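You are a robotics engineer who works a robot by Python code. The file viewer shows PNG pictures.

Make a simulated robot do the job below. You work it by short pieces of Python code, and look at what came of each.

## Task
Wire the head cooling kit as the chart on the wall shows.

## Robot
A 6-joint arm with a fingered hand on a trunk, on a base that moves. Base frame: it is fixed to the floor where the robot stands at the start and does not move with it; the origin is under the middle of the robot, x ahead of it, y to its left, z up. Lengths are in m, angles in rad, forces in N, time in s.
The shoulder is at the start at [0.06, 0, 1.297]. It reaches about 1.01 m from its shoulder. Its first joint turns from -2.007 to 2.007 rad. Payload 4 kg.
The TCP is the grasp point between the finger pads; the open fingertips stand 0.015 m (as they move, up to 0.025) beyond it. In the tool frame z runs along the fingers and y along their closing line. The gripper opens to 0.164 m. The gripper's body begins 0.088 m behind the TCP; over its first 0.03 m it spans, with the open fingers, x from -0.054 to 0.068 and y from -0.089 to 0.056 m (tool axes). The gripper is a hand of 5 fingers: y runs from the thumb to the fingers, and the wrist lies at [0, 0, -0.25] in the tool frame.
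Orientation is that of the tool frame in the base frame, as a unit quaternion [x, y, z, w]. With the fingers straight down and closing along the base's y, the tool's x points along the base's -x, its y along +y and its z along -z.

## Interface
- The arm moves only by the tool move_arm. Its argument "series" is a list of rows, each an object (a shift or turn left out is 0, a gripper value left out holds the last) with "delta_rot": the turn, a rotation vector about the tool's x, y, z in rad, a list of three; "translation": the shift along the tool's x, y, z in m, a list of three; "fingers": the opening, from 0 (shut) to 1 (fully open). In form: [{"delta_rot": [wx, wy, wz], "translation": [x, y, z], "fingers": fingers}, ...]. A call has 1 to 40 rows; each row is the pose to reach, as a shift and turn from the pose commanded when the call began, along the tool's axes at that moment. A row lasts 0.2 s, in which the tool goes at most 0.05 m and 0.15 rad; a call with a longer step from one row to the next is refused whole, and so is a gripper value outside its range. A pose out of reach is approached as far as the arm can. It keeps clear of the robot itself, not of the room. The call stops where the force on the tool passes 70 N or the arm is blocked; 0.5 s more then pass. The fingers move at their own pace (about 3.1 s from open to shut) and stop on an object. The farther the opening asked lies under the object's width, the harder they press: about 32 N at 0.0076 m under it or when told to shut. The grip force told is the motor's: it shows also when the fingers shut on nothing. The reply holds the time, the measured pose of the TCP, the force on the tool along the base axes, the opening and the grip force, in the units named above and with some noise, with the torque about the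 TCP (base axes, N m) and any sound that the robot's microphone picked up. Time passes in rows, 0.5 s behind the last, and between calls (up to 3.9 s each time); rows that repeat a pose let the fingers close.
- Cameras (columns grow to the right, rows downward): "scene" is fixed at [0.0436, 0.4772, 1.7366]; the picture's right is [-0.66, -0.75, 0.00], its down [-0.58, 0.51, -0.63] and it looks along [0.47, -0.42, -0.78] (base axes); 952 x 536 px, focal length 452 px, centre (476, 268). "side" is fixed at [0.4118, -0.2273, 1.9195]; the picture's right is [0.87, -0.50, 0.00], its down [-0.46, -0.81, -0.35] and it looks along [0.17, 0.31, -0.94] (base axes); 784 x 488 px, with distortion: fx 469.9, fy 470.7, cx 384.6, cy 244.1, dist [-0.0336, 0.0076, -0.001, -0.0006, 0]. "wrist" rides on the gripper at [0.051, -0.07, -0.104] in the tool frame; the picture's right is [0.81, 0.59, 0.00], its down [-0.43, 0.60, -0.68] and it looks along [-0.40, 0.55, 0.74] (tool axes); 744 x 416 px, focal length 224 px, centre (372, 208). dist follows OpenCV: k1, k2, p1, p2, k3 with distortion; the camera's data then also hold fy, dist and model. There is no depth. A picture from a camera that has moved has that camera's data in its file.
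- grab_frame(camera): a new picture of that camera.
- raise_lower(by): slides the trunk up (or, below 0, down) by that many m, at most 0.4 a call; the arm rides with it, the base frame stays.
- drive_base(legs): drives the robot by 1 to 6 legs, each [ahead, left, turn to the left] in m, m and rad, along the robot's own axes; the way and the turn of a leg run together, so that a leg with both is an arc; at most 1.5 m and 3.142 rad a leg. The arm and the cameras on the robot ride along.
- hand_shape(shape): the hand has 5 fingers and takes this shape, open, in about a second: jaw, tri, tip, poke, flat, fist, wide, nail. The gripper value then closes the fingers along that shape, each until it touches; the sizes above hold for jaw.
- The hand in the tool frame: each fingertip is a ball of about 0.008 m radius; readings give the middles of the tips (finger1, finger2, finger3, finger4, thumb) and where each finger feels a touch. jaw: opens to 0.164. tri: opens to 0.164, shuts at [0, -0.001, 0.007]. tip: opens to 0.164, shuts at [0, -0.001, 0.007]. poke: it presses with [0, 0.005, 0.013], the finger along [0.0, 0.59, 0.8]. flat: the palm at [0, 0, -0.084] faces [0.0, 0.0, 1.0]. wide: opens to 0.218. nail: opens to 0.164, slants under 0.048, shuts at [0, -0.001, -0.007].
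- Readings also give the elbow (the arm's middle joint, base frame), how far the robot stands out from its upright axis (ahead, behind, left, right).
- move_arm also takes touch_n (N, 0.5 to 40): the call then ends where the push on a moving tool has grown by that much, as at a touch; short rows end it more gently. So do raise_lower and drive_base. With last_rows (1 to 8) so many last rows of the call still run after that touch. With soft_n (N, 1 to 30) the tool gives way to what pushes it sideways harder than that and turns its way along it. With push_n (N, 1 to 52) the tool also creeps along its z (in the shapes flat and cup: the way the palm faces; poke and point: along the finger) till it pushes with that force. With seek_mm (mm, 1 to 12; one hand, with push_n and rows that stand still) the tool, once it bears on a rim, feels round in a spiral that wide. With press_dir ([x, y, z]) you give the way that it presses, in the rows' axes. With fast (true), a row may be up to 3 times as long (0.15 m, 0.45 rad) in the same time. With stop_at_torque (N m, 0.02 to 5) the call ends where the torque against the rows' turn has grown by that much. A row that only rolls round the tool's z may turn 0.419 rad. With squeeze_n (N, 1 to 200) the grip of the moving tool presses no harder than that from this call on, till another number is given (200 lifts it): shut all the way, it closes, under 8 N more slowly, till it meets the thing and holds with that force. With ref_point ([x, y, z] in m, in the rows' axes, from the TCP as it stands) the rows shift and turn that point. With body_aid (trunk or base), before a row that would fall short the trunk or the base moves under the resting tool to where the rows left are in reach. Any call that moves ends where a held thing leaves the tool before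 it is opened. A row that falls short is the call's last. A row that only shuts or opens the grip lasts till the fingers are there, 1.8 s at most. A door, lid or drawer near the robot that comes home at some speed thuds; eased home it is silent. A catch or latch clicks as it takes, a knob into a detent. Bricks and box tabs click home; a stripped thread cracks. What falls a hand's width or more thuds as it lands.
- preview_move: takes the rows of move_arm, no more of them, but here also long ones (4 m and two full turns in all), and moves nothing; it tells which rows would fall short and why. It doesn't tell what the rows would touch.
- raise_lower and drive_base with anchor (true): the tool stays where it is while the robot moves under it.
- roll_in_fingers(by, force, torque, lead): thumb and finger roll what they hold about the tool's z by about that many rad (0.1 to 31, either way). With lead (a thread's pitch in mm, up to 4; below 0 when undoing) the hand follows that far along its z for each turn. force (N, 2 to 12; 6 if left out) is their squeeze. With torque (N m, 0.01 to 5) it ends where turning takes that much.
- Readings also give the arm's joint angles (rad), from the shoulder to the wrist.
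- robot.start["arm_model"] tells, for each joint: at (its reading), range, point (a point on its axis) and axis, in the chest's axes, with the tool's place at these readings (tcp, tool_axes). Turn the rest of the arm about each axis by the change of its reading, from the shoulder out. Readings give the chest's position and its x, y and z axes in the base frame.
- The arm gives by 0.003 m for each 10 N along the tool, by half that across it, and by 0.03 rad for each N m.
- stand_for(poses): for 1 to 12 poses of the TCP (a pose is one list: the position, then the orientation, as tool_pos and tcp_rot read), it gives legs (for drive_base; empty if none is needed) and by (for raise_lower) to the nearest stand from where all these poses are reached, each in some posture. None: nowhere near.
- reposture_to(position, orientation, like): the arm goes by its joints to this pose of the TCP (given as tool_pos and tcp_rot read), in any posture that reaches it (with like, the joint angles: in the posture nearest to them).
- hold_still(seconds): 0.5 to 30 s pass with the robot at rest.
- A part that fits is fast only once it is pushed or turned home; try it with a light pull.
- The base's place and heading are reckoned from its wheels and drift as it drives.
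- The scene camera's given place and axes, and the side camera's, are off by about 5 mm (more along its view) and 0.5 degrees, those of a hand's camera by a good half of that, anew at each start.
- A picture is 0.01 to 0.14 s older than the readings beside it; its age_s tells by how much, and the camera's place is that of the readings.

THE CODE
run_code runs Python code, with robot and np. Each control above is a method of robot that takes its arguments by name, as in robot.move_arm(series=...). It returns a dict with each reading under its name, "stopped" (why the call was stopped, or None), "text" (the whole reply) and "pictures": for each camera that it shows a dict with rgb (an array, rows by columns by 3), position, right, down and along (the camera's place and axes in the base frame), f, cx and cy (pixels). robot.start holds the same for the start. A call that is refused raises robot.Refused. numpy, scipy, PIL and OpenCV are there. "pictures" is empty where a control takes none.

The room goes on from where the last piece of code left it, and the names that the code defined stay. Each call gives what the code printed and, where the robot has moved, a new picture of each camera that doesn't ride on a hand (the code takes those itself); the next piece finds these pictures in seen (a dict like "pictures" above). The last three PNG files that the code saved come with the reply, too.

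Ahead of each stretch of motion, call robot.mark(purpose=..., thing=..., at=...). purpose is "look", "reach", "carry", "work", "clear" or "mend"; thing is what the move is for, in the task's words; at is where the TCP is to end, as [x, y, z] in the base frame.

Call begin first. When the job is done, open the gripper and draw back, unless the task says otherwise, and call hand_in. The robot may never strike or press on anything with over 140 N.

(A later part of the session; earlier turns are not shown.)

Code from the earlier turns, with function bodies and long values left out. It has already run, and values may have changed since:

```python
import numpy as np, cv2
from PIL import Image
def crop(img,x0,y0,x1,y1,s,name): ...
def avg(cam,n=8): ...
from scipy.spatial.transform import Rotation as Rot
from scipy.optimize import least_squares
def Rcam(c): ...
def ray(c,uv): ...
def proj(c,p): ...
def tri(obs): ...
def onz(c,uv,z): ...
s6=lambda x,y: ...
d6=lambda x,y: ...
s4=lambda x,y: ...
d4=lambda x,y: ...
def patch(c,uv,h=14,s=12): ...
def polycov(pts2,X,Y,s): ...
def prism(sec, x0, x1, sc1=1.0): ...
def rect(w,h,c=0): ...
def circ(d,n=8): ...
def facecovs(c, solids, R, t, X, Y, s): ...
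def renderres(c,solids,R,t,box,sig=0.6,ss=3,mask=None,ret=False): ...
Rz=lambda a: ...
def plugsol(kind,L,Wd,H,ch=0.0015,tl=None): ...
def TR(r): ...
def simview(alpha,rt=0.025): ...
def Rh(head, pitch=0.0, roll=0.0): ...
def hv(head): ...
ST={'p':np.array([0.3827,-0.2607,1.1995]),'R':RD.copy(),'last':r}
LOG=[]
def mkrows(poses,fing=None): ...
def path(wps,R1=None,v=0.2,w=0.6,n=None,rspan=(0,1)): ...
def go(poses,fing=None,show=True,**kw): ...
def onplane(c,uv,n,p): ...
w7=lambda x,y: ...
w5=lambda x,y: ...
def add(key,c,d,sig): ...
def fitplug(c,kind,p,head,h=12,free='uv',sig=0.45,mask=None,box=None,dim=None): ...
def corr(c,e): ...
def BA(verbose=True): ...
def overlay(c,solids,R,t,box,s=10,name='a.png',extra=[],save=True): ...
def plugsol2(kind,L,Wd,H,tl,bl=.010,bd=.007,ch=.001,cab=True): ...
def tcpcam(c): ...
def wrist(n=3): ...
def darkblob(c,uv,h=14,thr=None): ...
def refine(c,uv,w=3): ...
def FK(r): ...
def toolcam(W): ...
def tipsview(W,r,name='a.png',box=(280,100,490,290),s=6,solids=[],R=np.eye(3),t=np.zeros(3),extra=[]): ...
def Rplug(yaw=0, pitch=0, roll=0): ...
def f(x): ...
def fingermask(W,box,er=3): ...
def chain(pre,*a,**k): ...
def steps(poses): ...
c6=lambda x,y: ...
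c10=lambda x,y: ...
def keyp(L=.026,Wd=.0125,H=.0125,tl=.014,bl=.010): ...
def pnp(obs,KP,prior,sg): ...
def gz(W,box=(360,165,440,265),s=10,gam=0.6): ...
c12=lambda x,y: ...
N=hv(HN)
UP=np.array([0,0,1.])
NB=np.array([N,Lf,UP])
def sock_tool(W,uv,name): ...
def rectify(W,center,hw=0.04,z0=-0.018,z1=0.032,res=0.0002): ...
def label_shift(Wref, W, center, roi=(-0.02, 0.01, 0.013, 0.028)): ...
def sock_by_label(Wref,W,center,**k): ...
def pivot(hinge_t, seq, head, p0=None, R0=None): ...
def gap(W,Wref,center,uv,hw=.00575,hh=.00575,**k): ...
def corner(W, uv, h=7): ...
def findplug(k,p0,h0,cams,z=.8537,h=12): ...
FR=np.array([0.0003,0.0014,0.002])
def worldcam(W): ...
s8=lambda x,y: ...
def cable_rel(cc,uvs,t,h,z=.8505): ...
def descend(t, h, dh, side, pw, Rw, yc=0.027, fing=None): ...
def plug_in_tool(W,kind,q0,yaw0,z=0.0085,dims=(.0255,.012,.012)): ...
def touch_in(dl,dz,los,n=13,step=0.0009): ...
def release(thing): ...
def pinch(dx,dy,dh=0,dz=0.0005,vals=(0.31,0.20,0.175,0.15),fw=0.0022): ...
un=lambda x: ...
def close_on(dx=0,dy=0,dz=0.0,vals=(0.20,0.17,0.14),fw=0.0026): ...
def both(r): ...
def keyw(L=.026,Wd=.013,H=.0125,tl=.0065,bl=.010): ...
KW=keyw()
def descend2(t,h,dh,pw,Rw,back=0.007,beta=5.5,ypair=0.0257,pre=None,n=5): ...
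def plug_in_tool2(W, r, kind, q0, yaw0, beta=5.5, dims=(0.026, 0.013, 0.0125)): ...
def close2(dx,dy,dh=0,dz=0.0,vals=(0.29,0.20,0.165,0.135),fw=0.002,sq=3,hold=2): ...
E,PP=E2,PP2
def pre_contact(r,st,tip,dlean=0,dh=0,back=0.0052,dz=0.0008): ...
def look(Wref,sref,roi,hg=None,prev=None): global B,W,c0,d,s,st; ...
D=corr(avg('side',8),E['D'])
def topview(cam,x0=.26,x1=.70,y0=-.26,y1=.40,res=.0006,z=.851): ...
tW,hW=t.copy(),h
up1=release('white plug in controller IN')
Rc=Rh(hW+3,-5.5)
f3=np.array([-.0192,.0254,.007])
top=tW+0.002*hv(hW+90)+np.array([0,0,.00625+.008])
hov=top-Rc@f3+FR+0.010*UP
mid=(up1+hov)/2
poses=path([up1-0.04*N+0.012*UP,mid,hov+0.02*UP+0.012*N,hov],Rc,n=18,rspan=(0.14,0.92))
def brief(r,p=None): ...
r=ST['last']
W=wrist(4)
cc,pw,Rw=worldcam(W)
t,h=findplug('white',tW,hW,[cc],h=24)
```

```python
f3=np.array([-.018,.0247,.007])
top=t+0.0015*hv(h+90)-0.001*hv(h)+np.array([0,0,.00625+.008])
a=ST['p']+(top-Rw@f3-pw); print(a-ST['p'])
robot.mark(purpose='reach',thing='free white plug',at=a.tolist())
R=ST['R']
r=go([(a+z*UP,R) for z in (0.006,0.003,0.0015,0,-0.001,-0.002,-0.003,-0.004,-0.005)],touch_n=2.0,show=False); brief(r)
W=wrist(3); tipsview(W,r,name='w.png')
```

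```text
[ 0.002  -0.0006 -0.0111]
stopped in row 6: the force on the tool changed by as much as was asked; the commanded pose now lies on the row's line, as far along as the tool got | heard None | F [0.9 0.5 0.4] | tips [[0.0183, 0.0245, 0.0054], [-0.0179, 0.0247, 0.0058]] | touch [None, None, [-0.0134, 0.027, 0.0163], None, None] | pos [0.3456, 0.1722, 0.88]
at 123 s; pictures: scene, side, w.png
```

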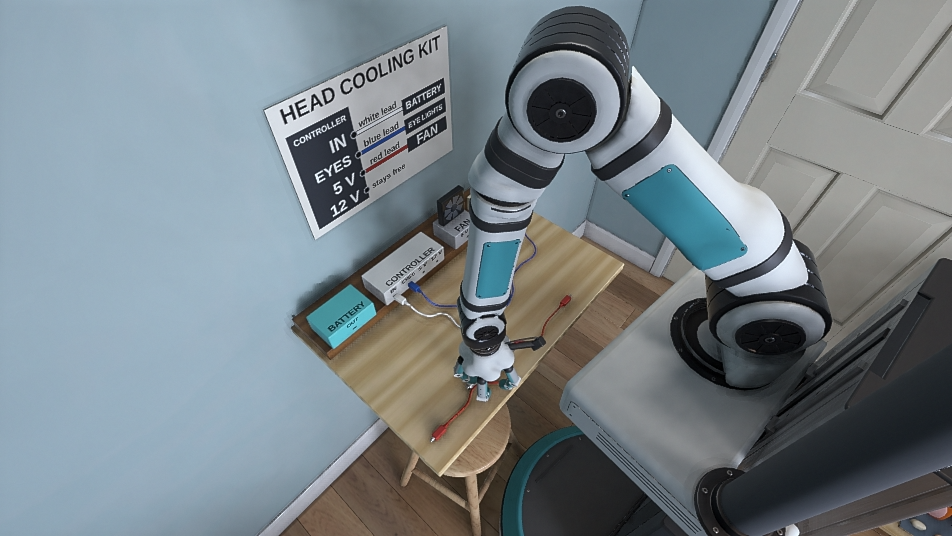

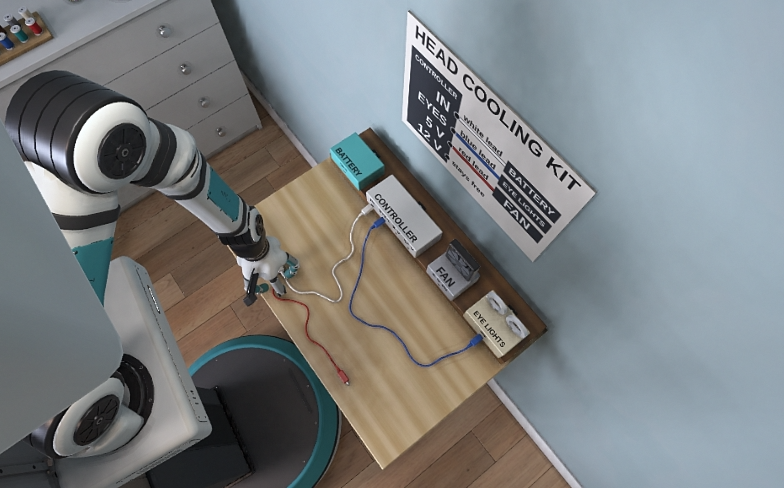

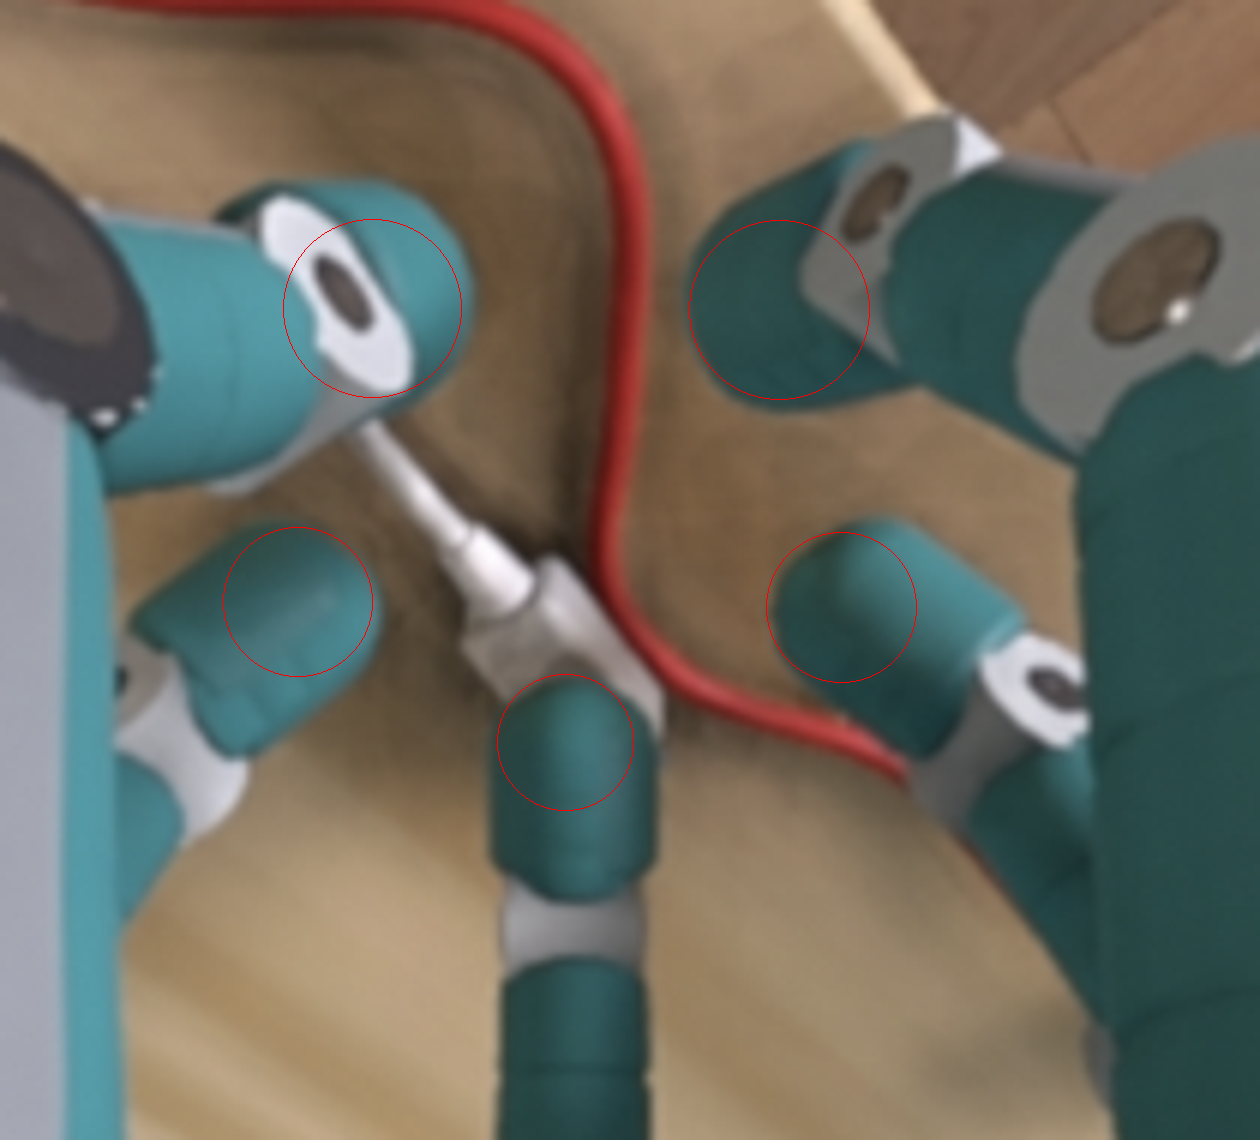

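```python
p=ST['p'].copy(); dv=np.array([0.024,0.022,0]); R=ST['R']
robot.mark(purpose='work',thing='free white plug: slide it off the red cable',at=(p+dv).tolist())
poses=[(p-0.0008*UP,R)]+[(p-0.0009*UP+u*dv,R) for u in (0.1,0.3,0.52,0.74,0.92,1.0)]
r=go(poses,show=False); brief(r)
W=wrist(3); tipsview(W,r,name='w.png'); cc,pw,Rw=worldcam(W); print(pw)
```

```text
None | heard None | F [ 0.2  0.2 -0.5] | tips [[0.0183, 0.0245, 0.0054], [-0.0188, 0.0258, 0.0079]] | touch None | pos [0.371, 0.1961, 0.8792]
[0.3705 0.1945 0.8779]
at 124 s; pictures: scene, side, w.png
```

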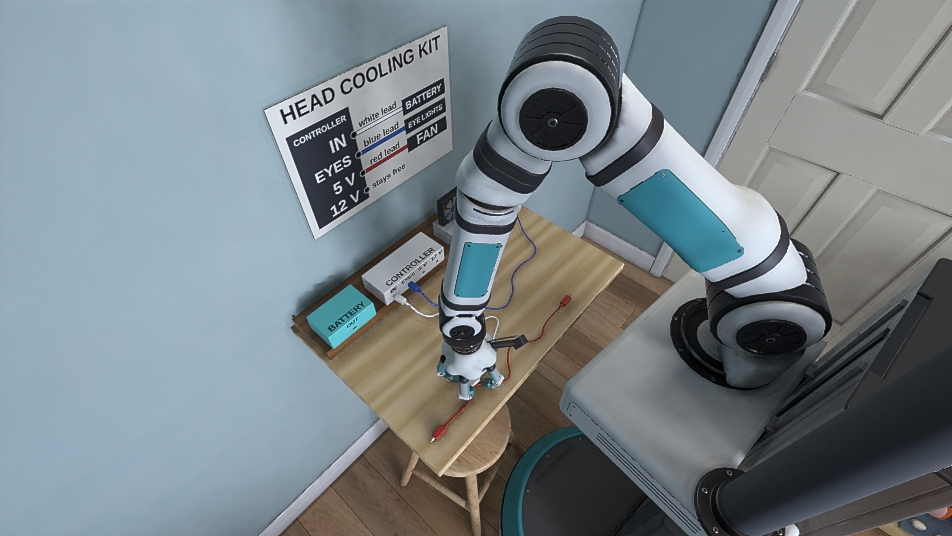

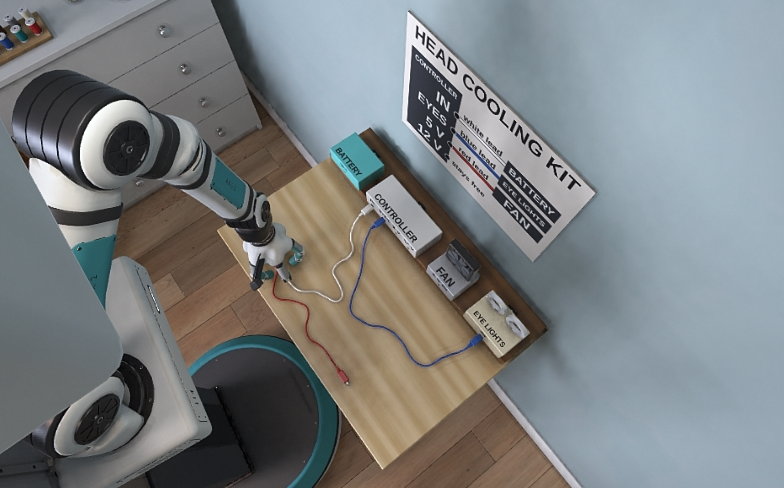

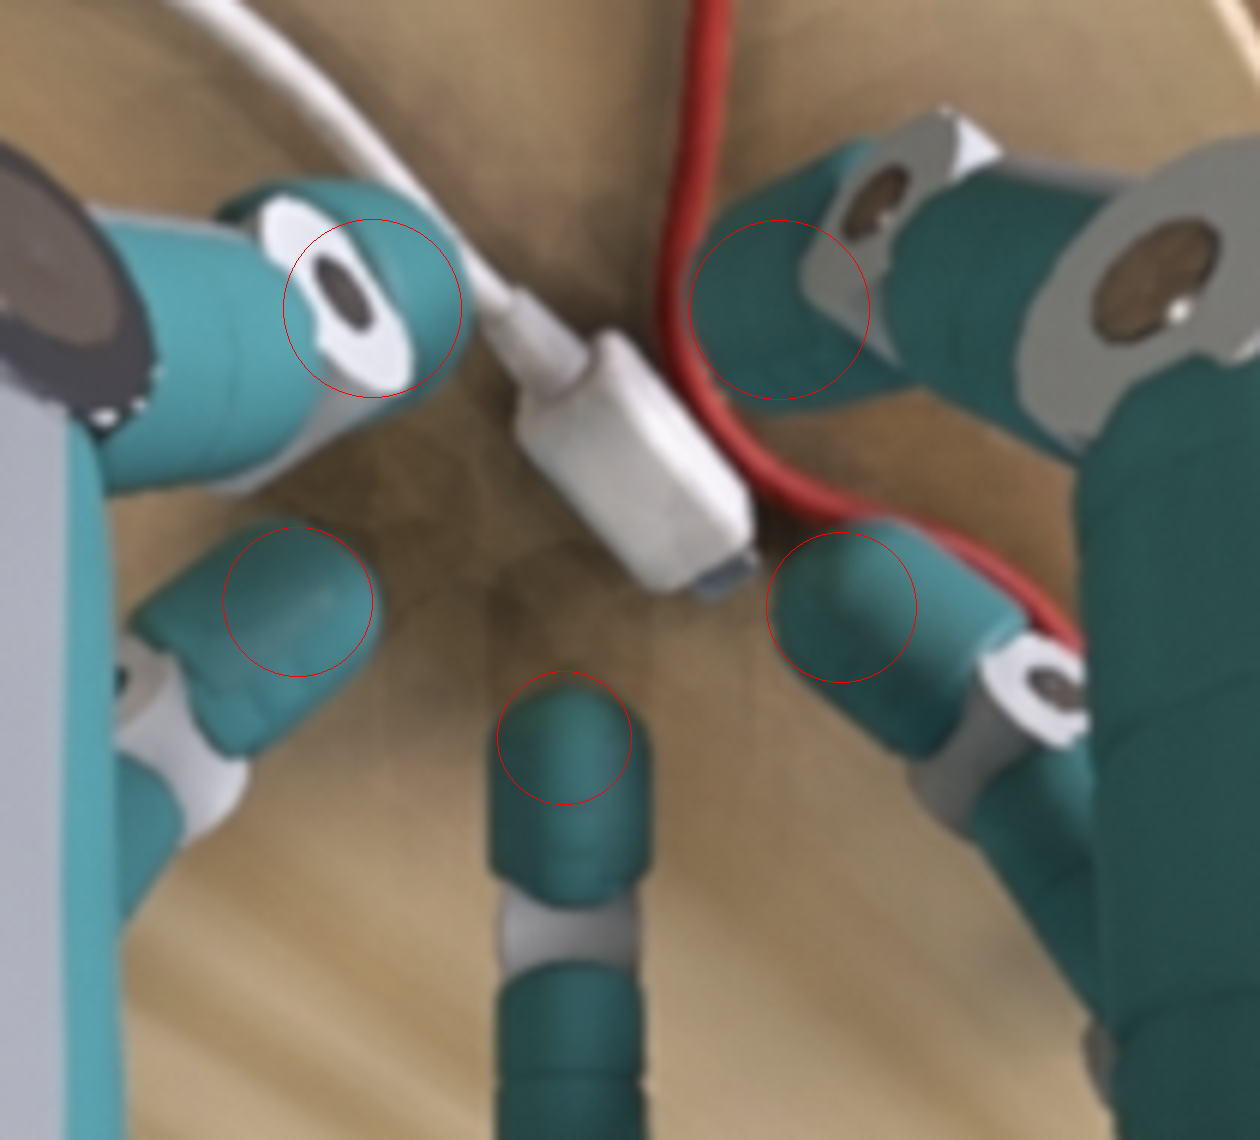

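```python
t0,h0=t.copy(),h
t,h=findplug('white',t,h,[cc],h=28); print(t-t0)
topview(cc,.31,.43,.10,.27,.00015).save('a.png')
for q in LOG[-3:]: print(q['time_s'],q['tool_pos'],q['force'],q['torque'],q['fingertips'][2],q.get('touch'))
```

```text
white [0.3656 0.1996 0.8537] head 94.14716060653379 from face 0.2613739928726675
[0.0009 0.0036 0.    ]
121.0 [0.3438, 0.1732, 0.8899] [-1.0, -0.4, -0.5] [-0.02, -0.01, 0.0] [-0.0179, 0.0247, 0.0058] None
122.7 [0.3456, 0.1722, 0.88] [0.8, 0.6, 0.4] [0.05, -0.02, -0.01] [-0.0179, 0.0247, 0.0058] [None, None, [-0.0134, 0.027, 0.0163], None, None]
124.4 [0.371, 0.1961, 0.8792] [0.2, 0.2, -0.5] [0.02, 0.02, -0.02] [-0.0188, 0.0258, 0.0079] None
at 124 s; pictures: b.png, a.png
```

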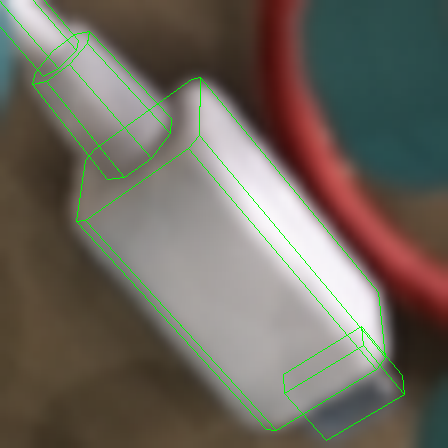

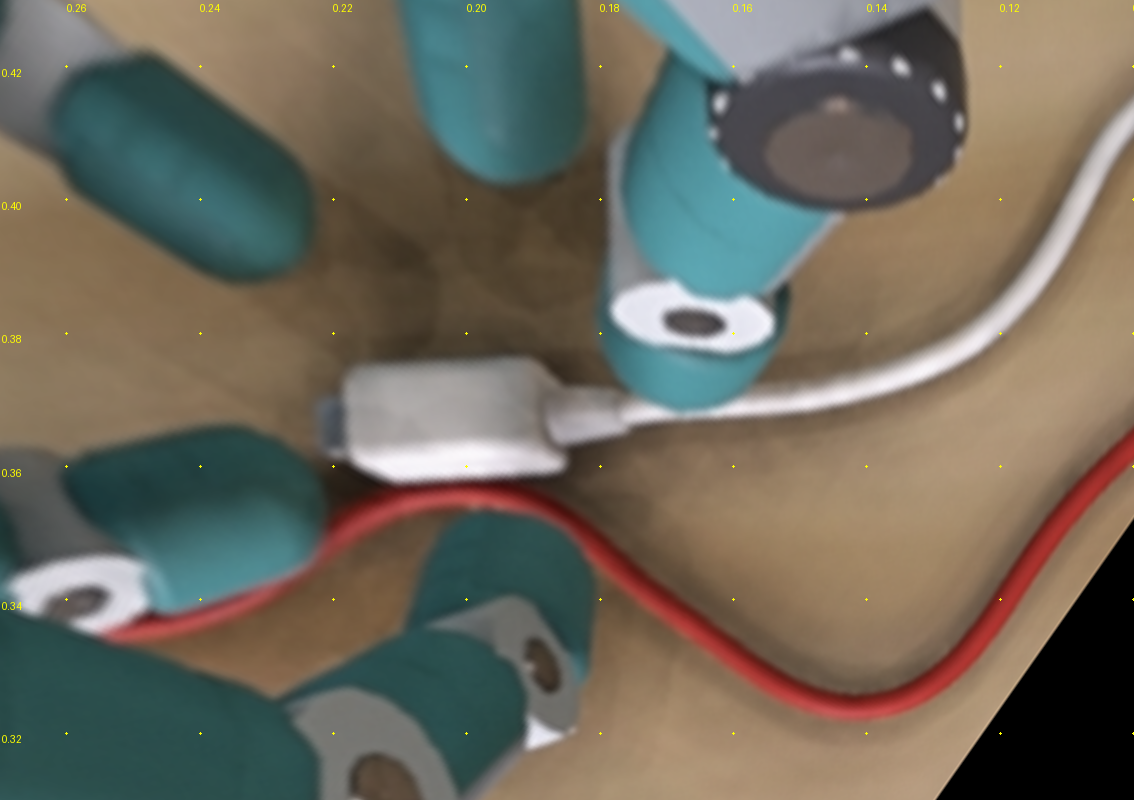

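```python
Rc=Rh(96,-5.5); f2=np.array([.018,.0247,.007])
b0=np.array([0.3545,0.1735,0.8475+0.008+0.0012])
a=ST['p']+(b0-Rc@f2-pw); print(a)
dv=0.026*hv(4)
robot.mark(purpose='mend',thing='free white plug: push it off the red cable',at=(a+dv).tolist())
p=ST['p']
poses=path([(p+a)/2*[1,1,0]+[0,0,p[2]+0.002],a+[0,0.003,0.009],a+0.001*UP],Rc,n=7,rspan=(0,.7))+[(a+u*dv,Rc) for u in (0.08,0.25,0.45,0.65,0.85,1.0)]
print(steps(poses))
r=go(poses,show=False); brief(r)
W=wrist(3); tipsview(W,r,name='w.png'); cc,pw,Rw=worldcam(W); print(pw); topview(cc,.31,.45,.10,.27,.00015).save('a.png')
```

```text
[0.374  0.1513 0.8672]
(np.float64(0.010116265143766338), np.float64(0.023208858038056543))
None | heard None | F [-1.8  0.1  6.7] | tips [[0.0191, 0.0252, 0.0066], [-0.0181, 0.0254, 0.0052]] | touch [None, [0.0141, 0.0269, 0.0154], [-0.0145, 0.0267, 0.0157], None, None] | pos [0.3971, 0.1522, 0.8679]
[0.3971 0.1525 0.8669]
at 127 s; pictures: scene, side, w.png, a.png
```

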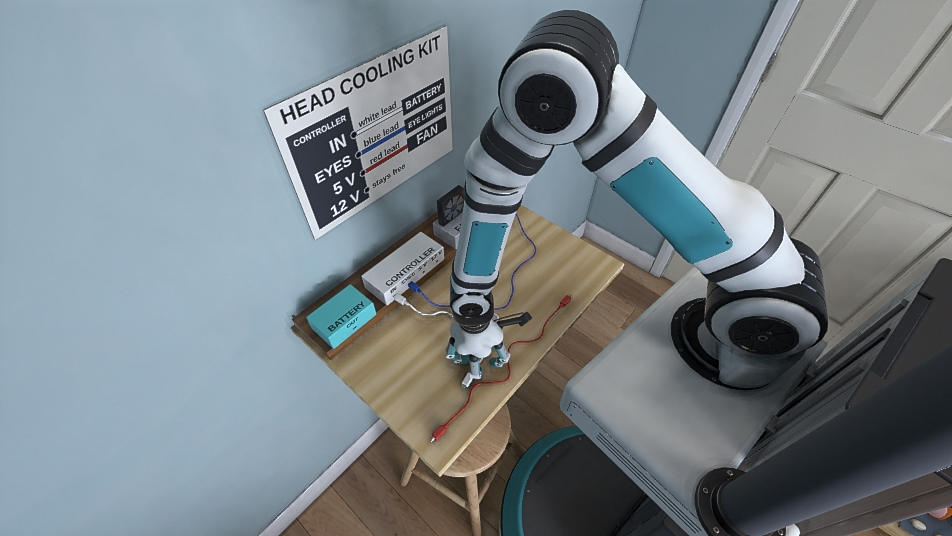

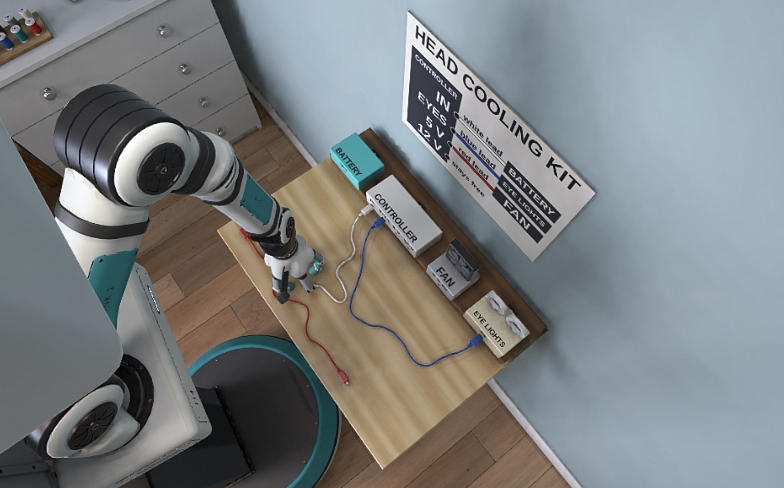

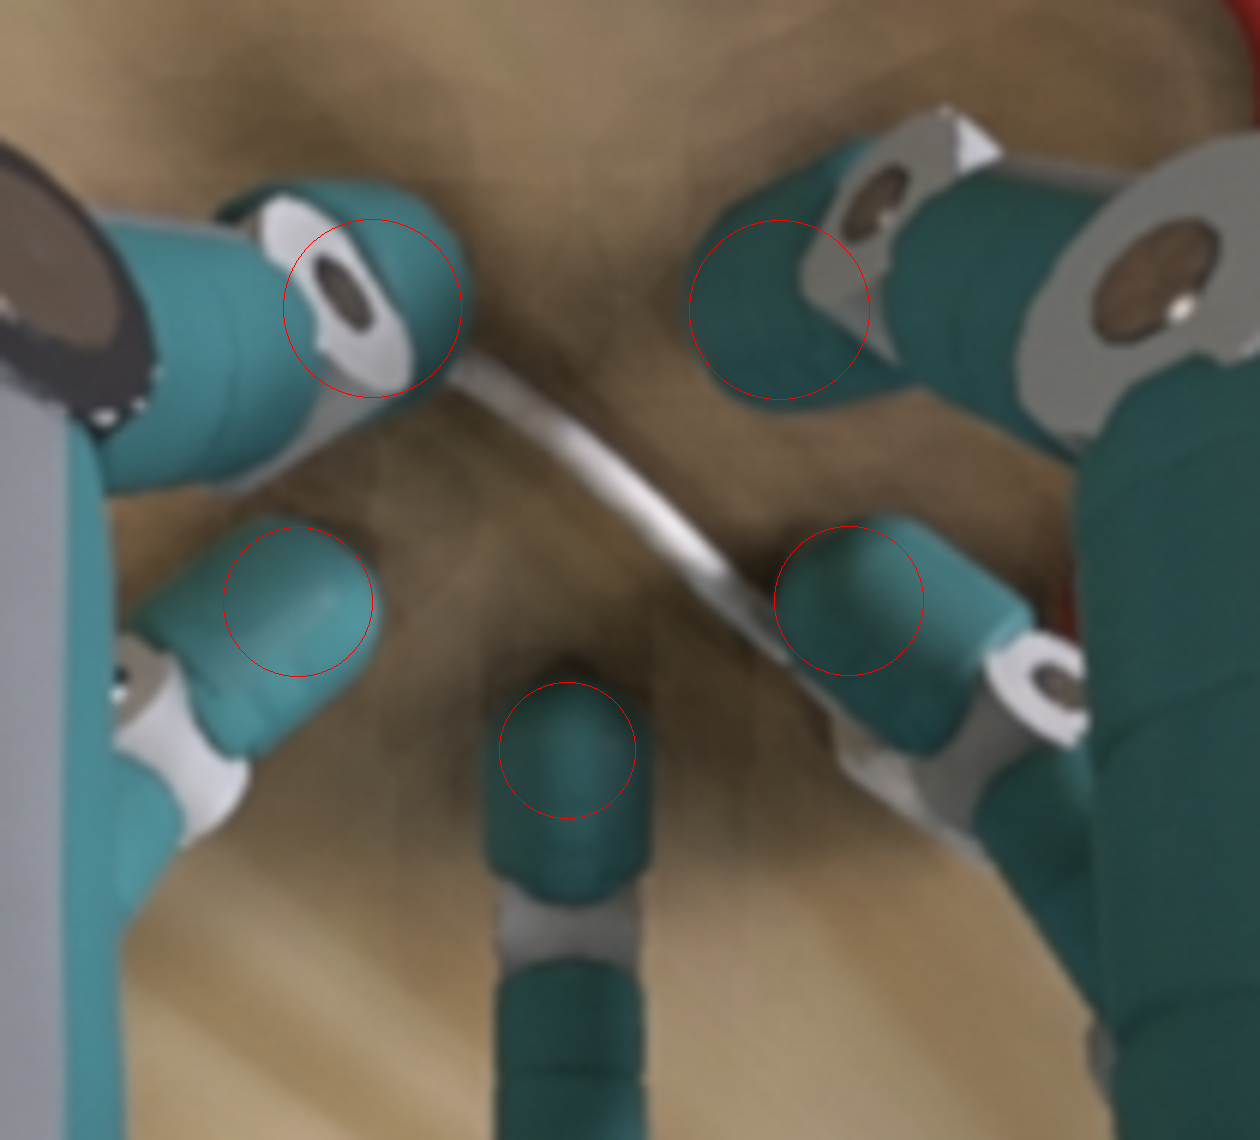

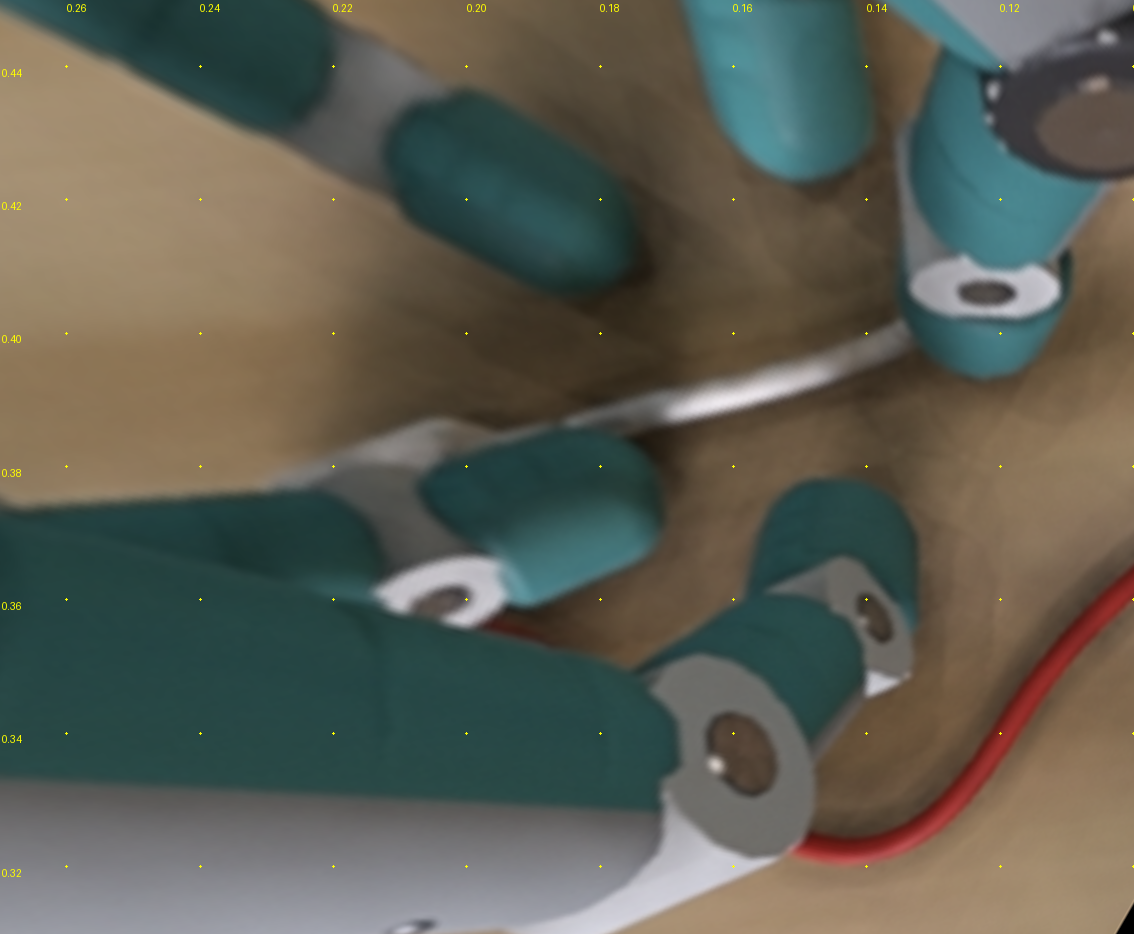

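```python
S=corr(avg('scene',8),E['S']); crop(S['rgb'],440,345,520,415,12,'s.png')
print(onz(S,(467,380),.8537)); topview(S,.31,.45,.10,.27,.00015).save('a.png')
```

```text
[0.376  0.2066 0.8537]
at 127 s; pictures: s.png, a.png
```

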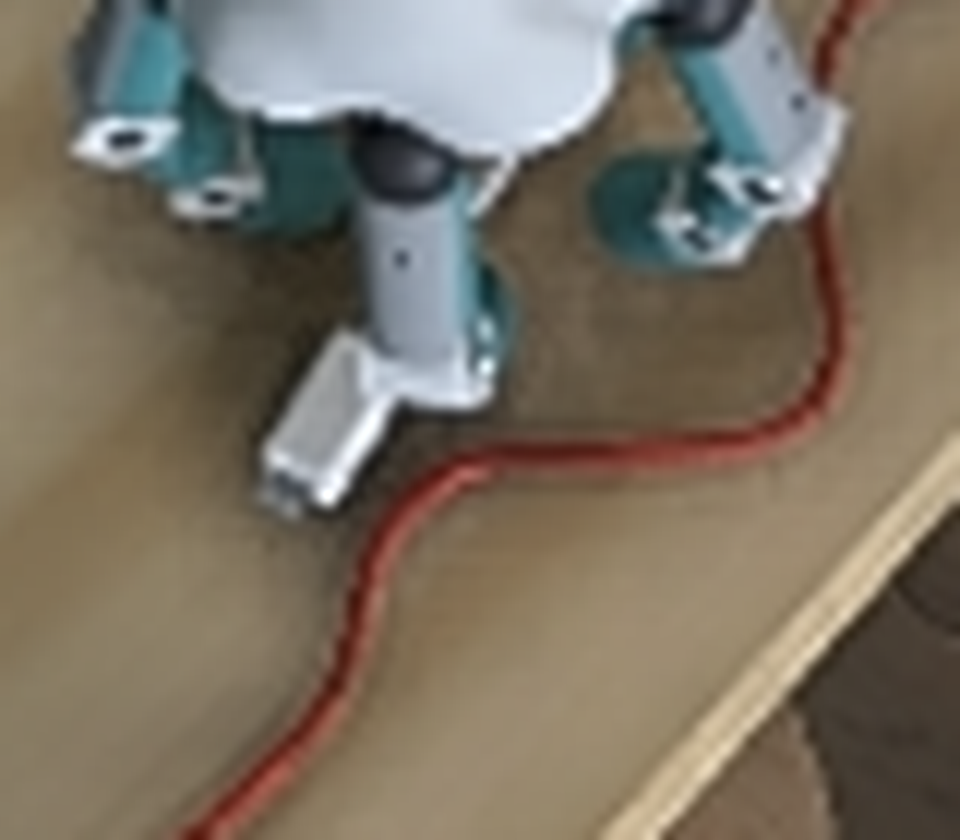

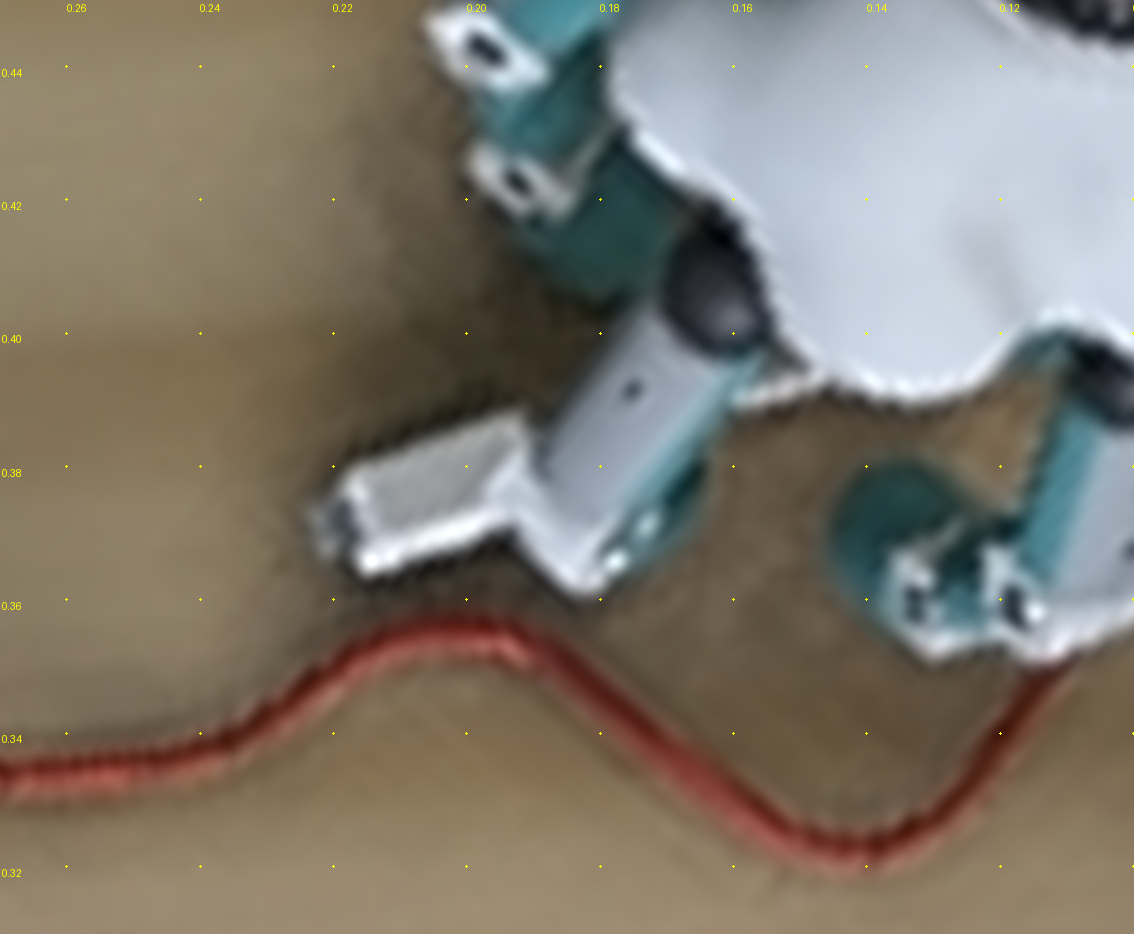

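```python
t=np.array([0.3755,0.2045,.8537]); h=110.
print(ST['p'],pw)
poses,T=descend2(t,h,3,pw,Rw); Rc=poses[-1][1]
a=T+np.array([0.0003,0.0014,0]); a[2]=0.8745; print(T,a)
robot.mark(purpose='reach',thing='free white plug',at=a.tolist())
p=ST['p'].copy(); m=p+np.array([-0.006,0.003,0]); m[2]=0.873
poses=path([m,a],Rc,n=6,rspan=(0.1,1)); print(steps(poses))
r=go(poses,show=False); brief(r)
W=wrist(4); cc,pw,Rw=worldcam(W); print(pw); t,h=findplug('white',t,h,[cc],h=24); tipsview(W,r,name='w.png')
```

```text
[0.3999 0.1531 0.8672] [0.3971 0.1525 0.8669]
[0.3853 0.1804 0.8649] [0.3856 0.1818 0.8745]
(np.float64(0.008917422162131398), np.float64(0.0732607340343299))
None | heard None | F [-0.   0.7 -0.8] | tips [[0.0186, 0.0261, 0.0062], [-0.0179, 0.0251, 0.0065]] | touch None | pos [0.3861, 0.1827, 0.8736]
[0.3861 0.1813 0.8728]
white [0.3751 0.2053 0.8537] head 104.94361919390973 from face 0.25124366270869686
at 129 s; pictures: scene, side, b.png, w.png
```

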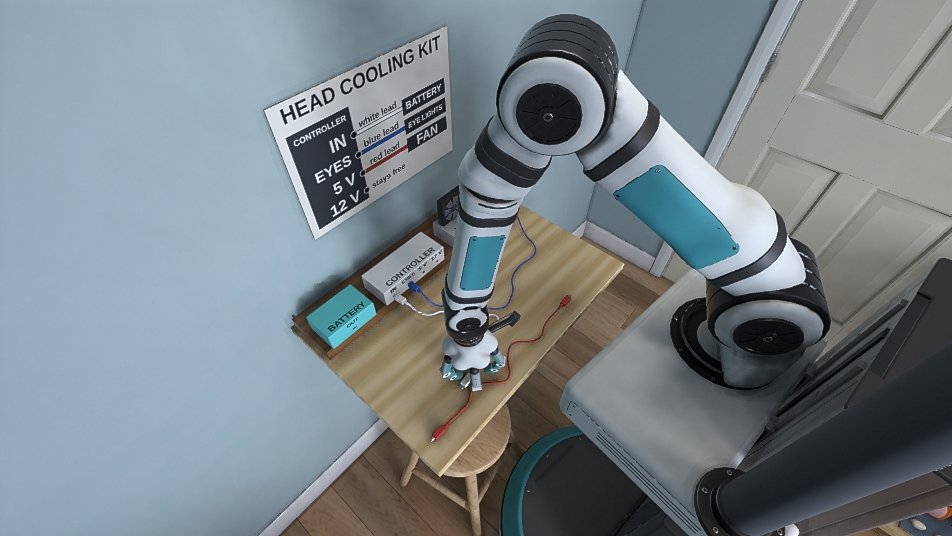

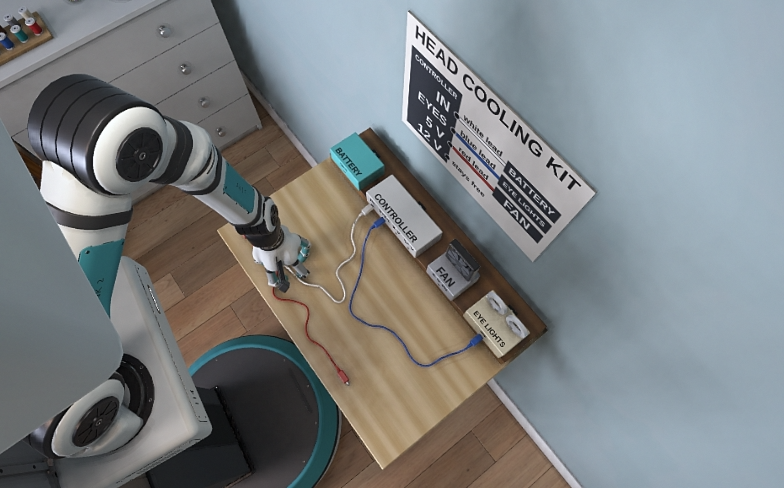

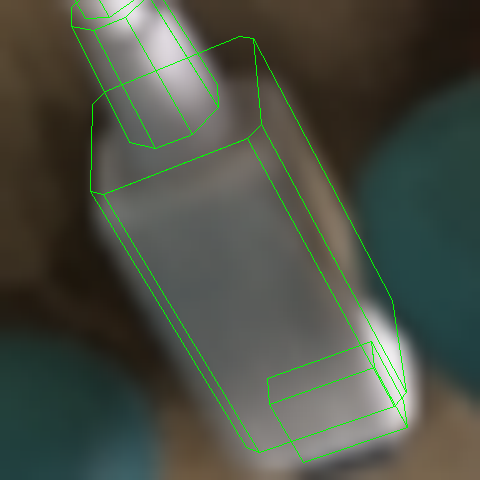

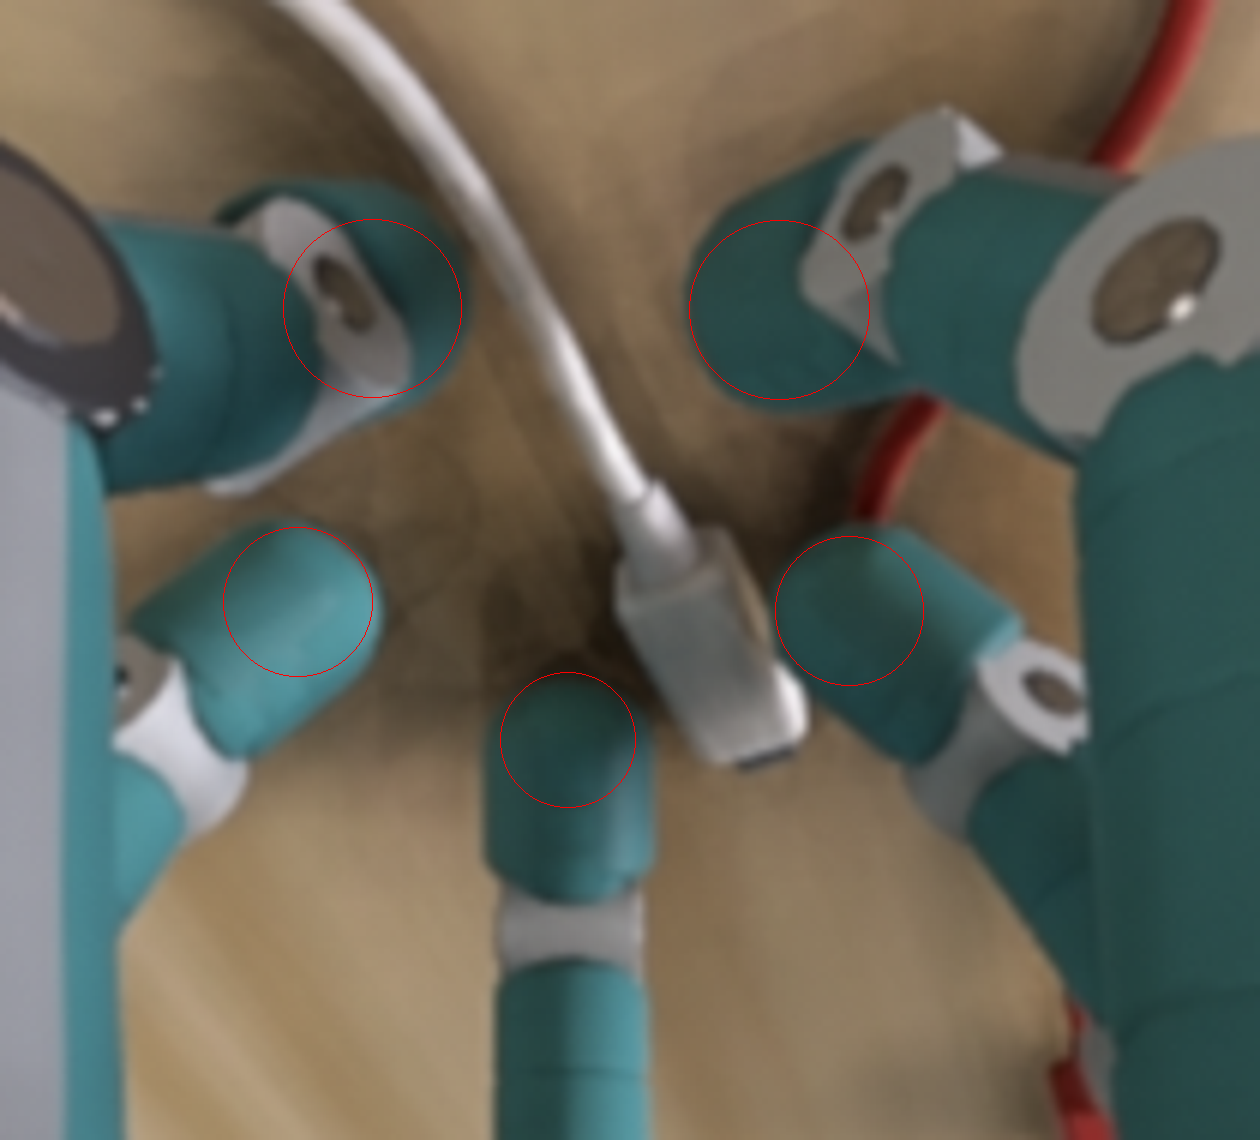

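```python
u=plug_in_tool2  # (kept for the next step)
def fit_masked(W,cc,kind,t,h,dims=(.026,.013,.0125),hb=30):
    sol=plugsol2(kind,*dims,{'blue':.014,'white':.0065,'red':.0095}[kind],.010,.007,cab=False)
    x0,y0=np.round(proj(cc,t)).astype(int); box=(x0-hb,y0-hb,x0+hb,y0+hb); m=fingermask(W,box)
    un=lambda x:(Rz(np.radians(h+2*x[2])),np.r_[t[:2]+x[:2]*1e-3,.8537])
    rr=least_squares(lambda x:renderres(cc,sol,*un(x),box,sig=.6,mask=m),np.zeros(3),loss='soft_l1',f_scale=8,max_nfev=25)
    R,tt=un(rr.x); overlay(cc,sol,R,tt,box,12,name='b.png'); print(tt,h+2*rr.x[2]); return tt,h+2*rr.x[2]
t,h=fit_masked(W,cc,'white',t+0.002*hv(h),106)
print(Rw.T@(t-pw))
```

```text
[0.3752 0.2051 0.8537] 105.1298421165575
[0.0007 0.0278 0.0166]
at 129 s; pictures: b.png
```

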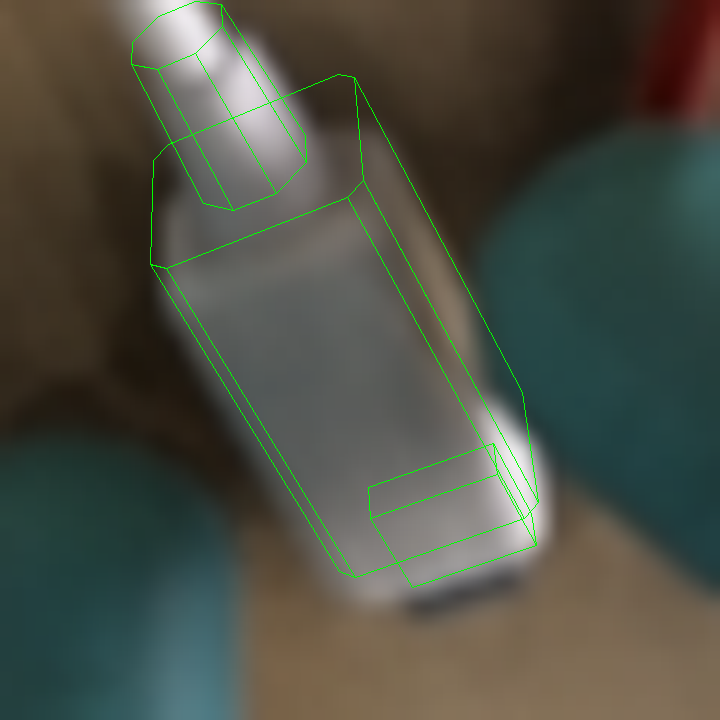

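```python
x0,y0=np.round(proj(cc,np.array([0.3751,0.2053,.8537])+0.002*hv(104.94))).astype(int)-30
def fit_pts(cc,obs,KP,t,h):
    f=lambda x:np.concatenate([proj(cc,Rz(np.radians(h+x[2]))@KP[k]+np.r_[t[:2]+x[:2]*1e-3,.8537])-uv for k,uv in obs.items()])
    rr=least_squares(f,np.zeros(3)); tt=np.r_[t[:2]+rr.x[:2]*1e-3,.8537]; print(tt,h+rr.x[2],np.round(rr.fun,1)); return tt,h+rr.x[2]
q=lambda x,y:np.array([x0+x/12,y0+y/12])
t,h=fit_pts(cc,{'ftf':q(355,598),'rtf':q(170,300),'rbn':q(365,132),'tf':q(412,618),'tn':q(522,585)},KW,t,h)
poses,T=descend2(t,h,4,pw,Rw); Rc=poses[-1][1]; a=ST['p']+(T-pw); print(a)
a[2]=0.8715
poses=[((ST['p']+a)/2+[0,0,0.0005],ST['R']@Rot.from_rotvec(Rot.from_matrix(ST['R'].T@Rc).as_rotvec()*.6).as_matrix())]+[(a-0.001*i*UP,Rc) for i in range(0,8)]
r=go(poses,touch_n=2.0,show=False); brief(r)
W=wrist(4); cc,pw,Rw=worldcam(W); print(pw); u=plug_in_tool2(W,r,'white',np.array([0,.027]),-4); gz(W,s=12,gam=.7).save('w.png')
```

```text
[0.3752 0.208  0.8537] 103.35324295392259 [-1.   0.4  0.5  0.7 -0.1 -0.7 -0.2  0.   0.7 -0.4]
[0.382  0.1835 0.8667]
stopped in row 6: the force on the tool changed by as much as was asked; the commanded pose now lies on the row's line, as far along as the tool got | heard None | F [ 0.1 -0.1  3.1] | tips [[0.0184, 0.0251, 0.0075], [-0.0179, 0.0251, 0.0065]] | touch None | pos [0.3819, 0.184, 0.8693]
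[0.3816 0.1841 0.8685]
plug in tool [0.0006 0.0235 0.0089] yaw -3.192709473870776
at 131 s; pictures: scene, side, a.png, w.png
```

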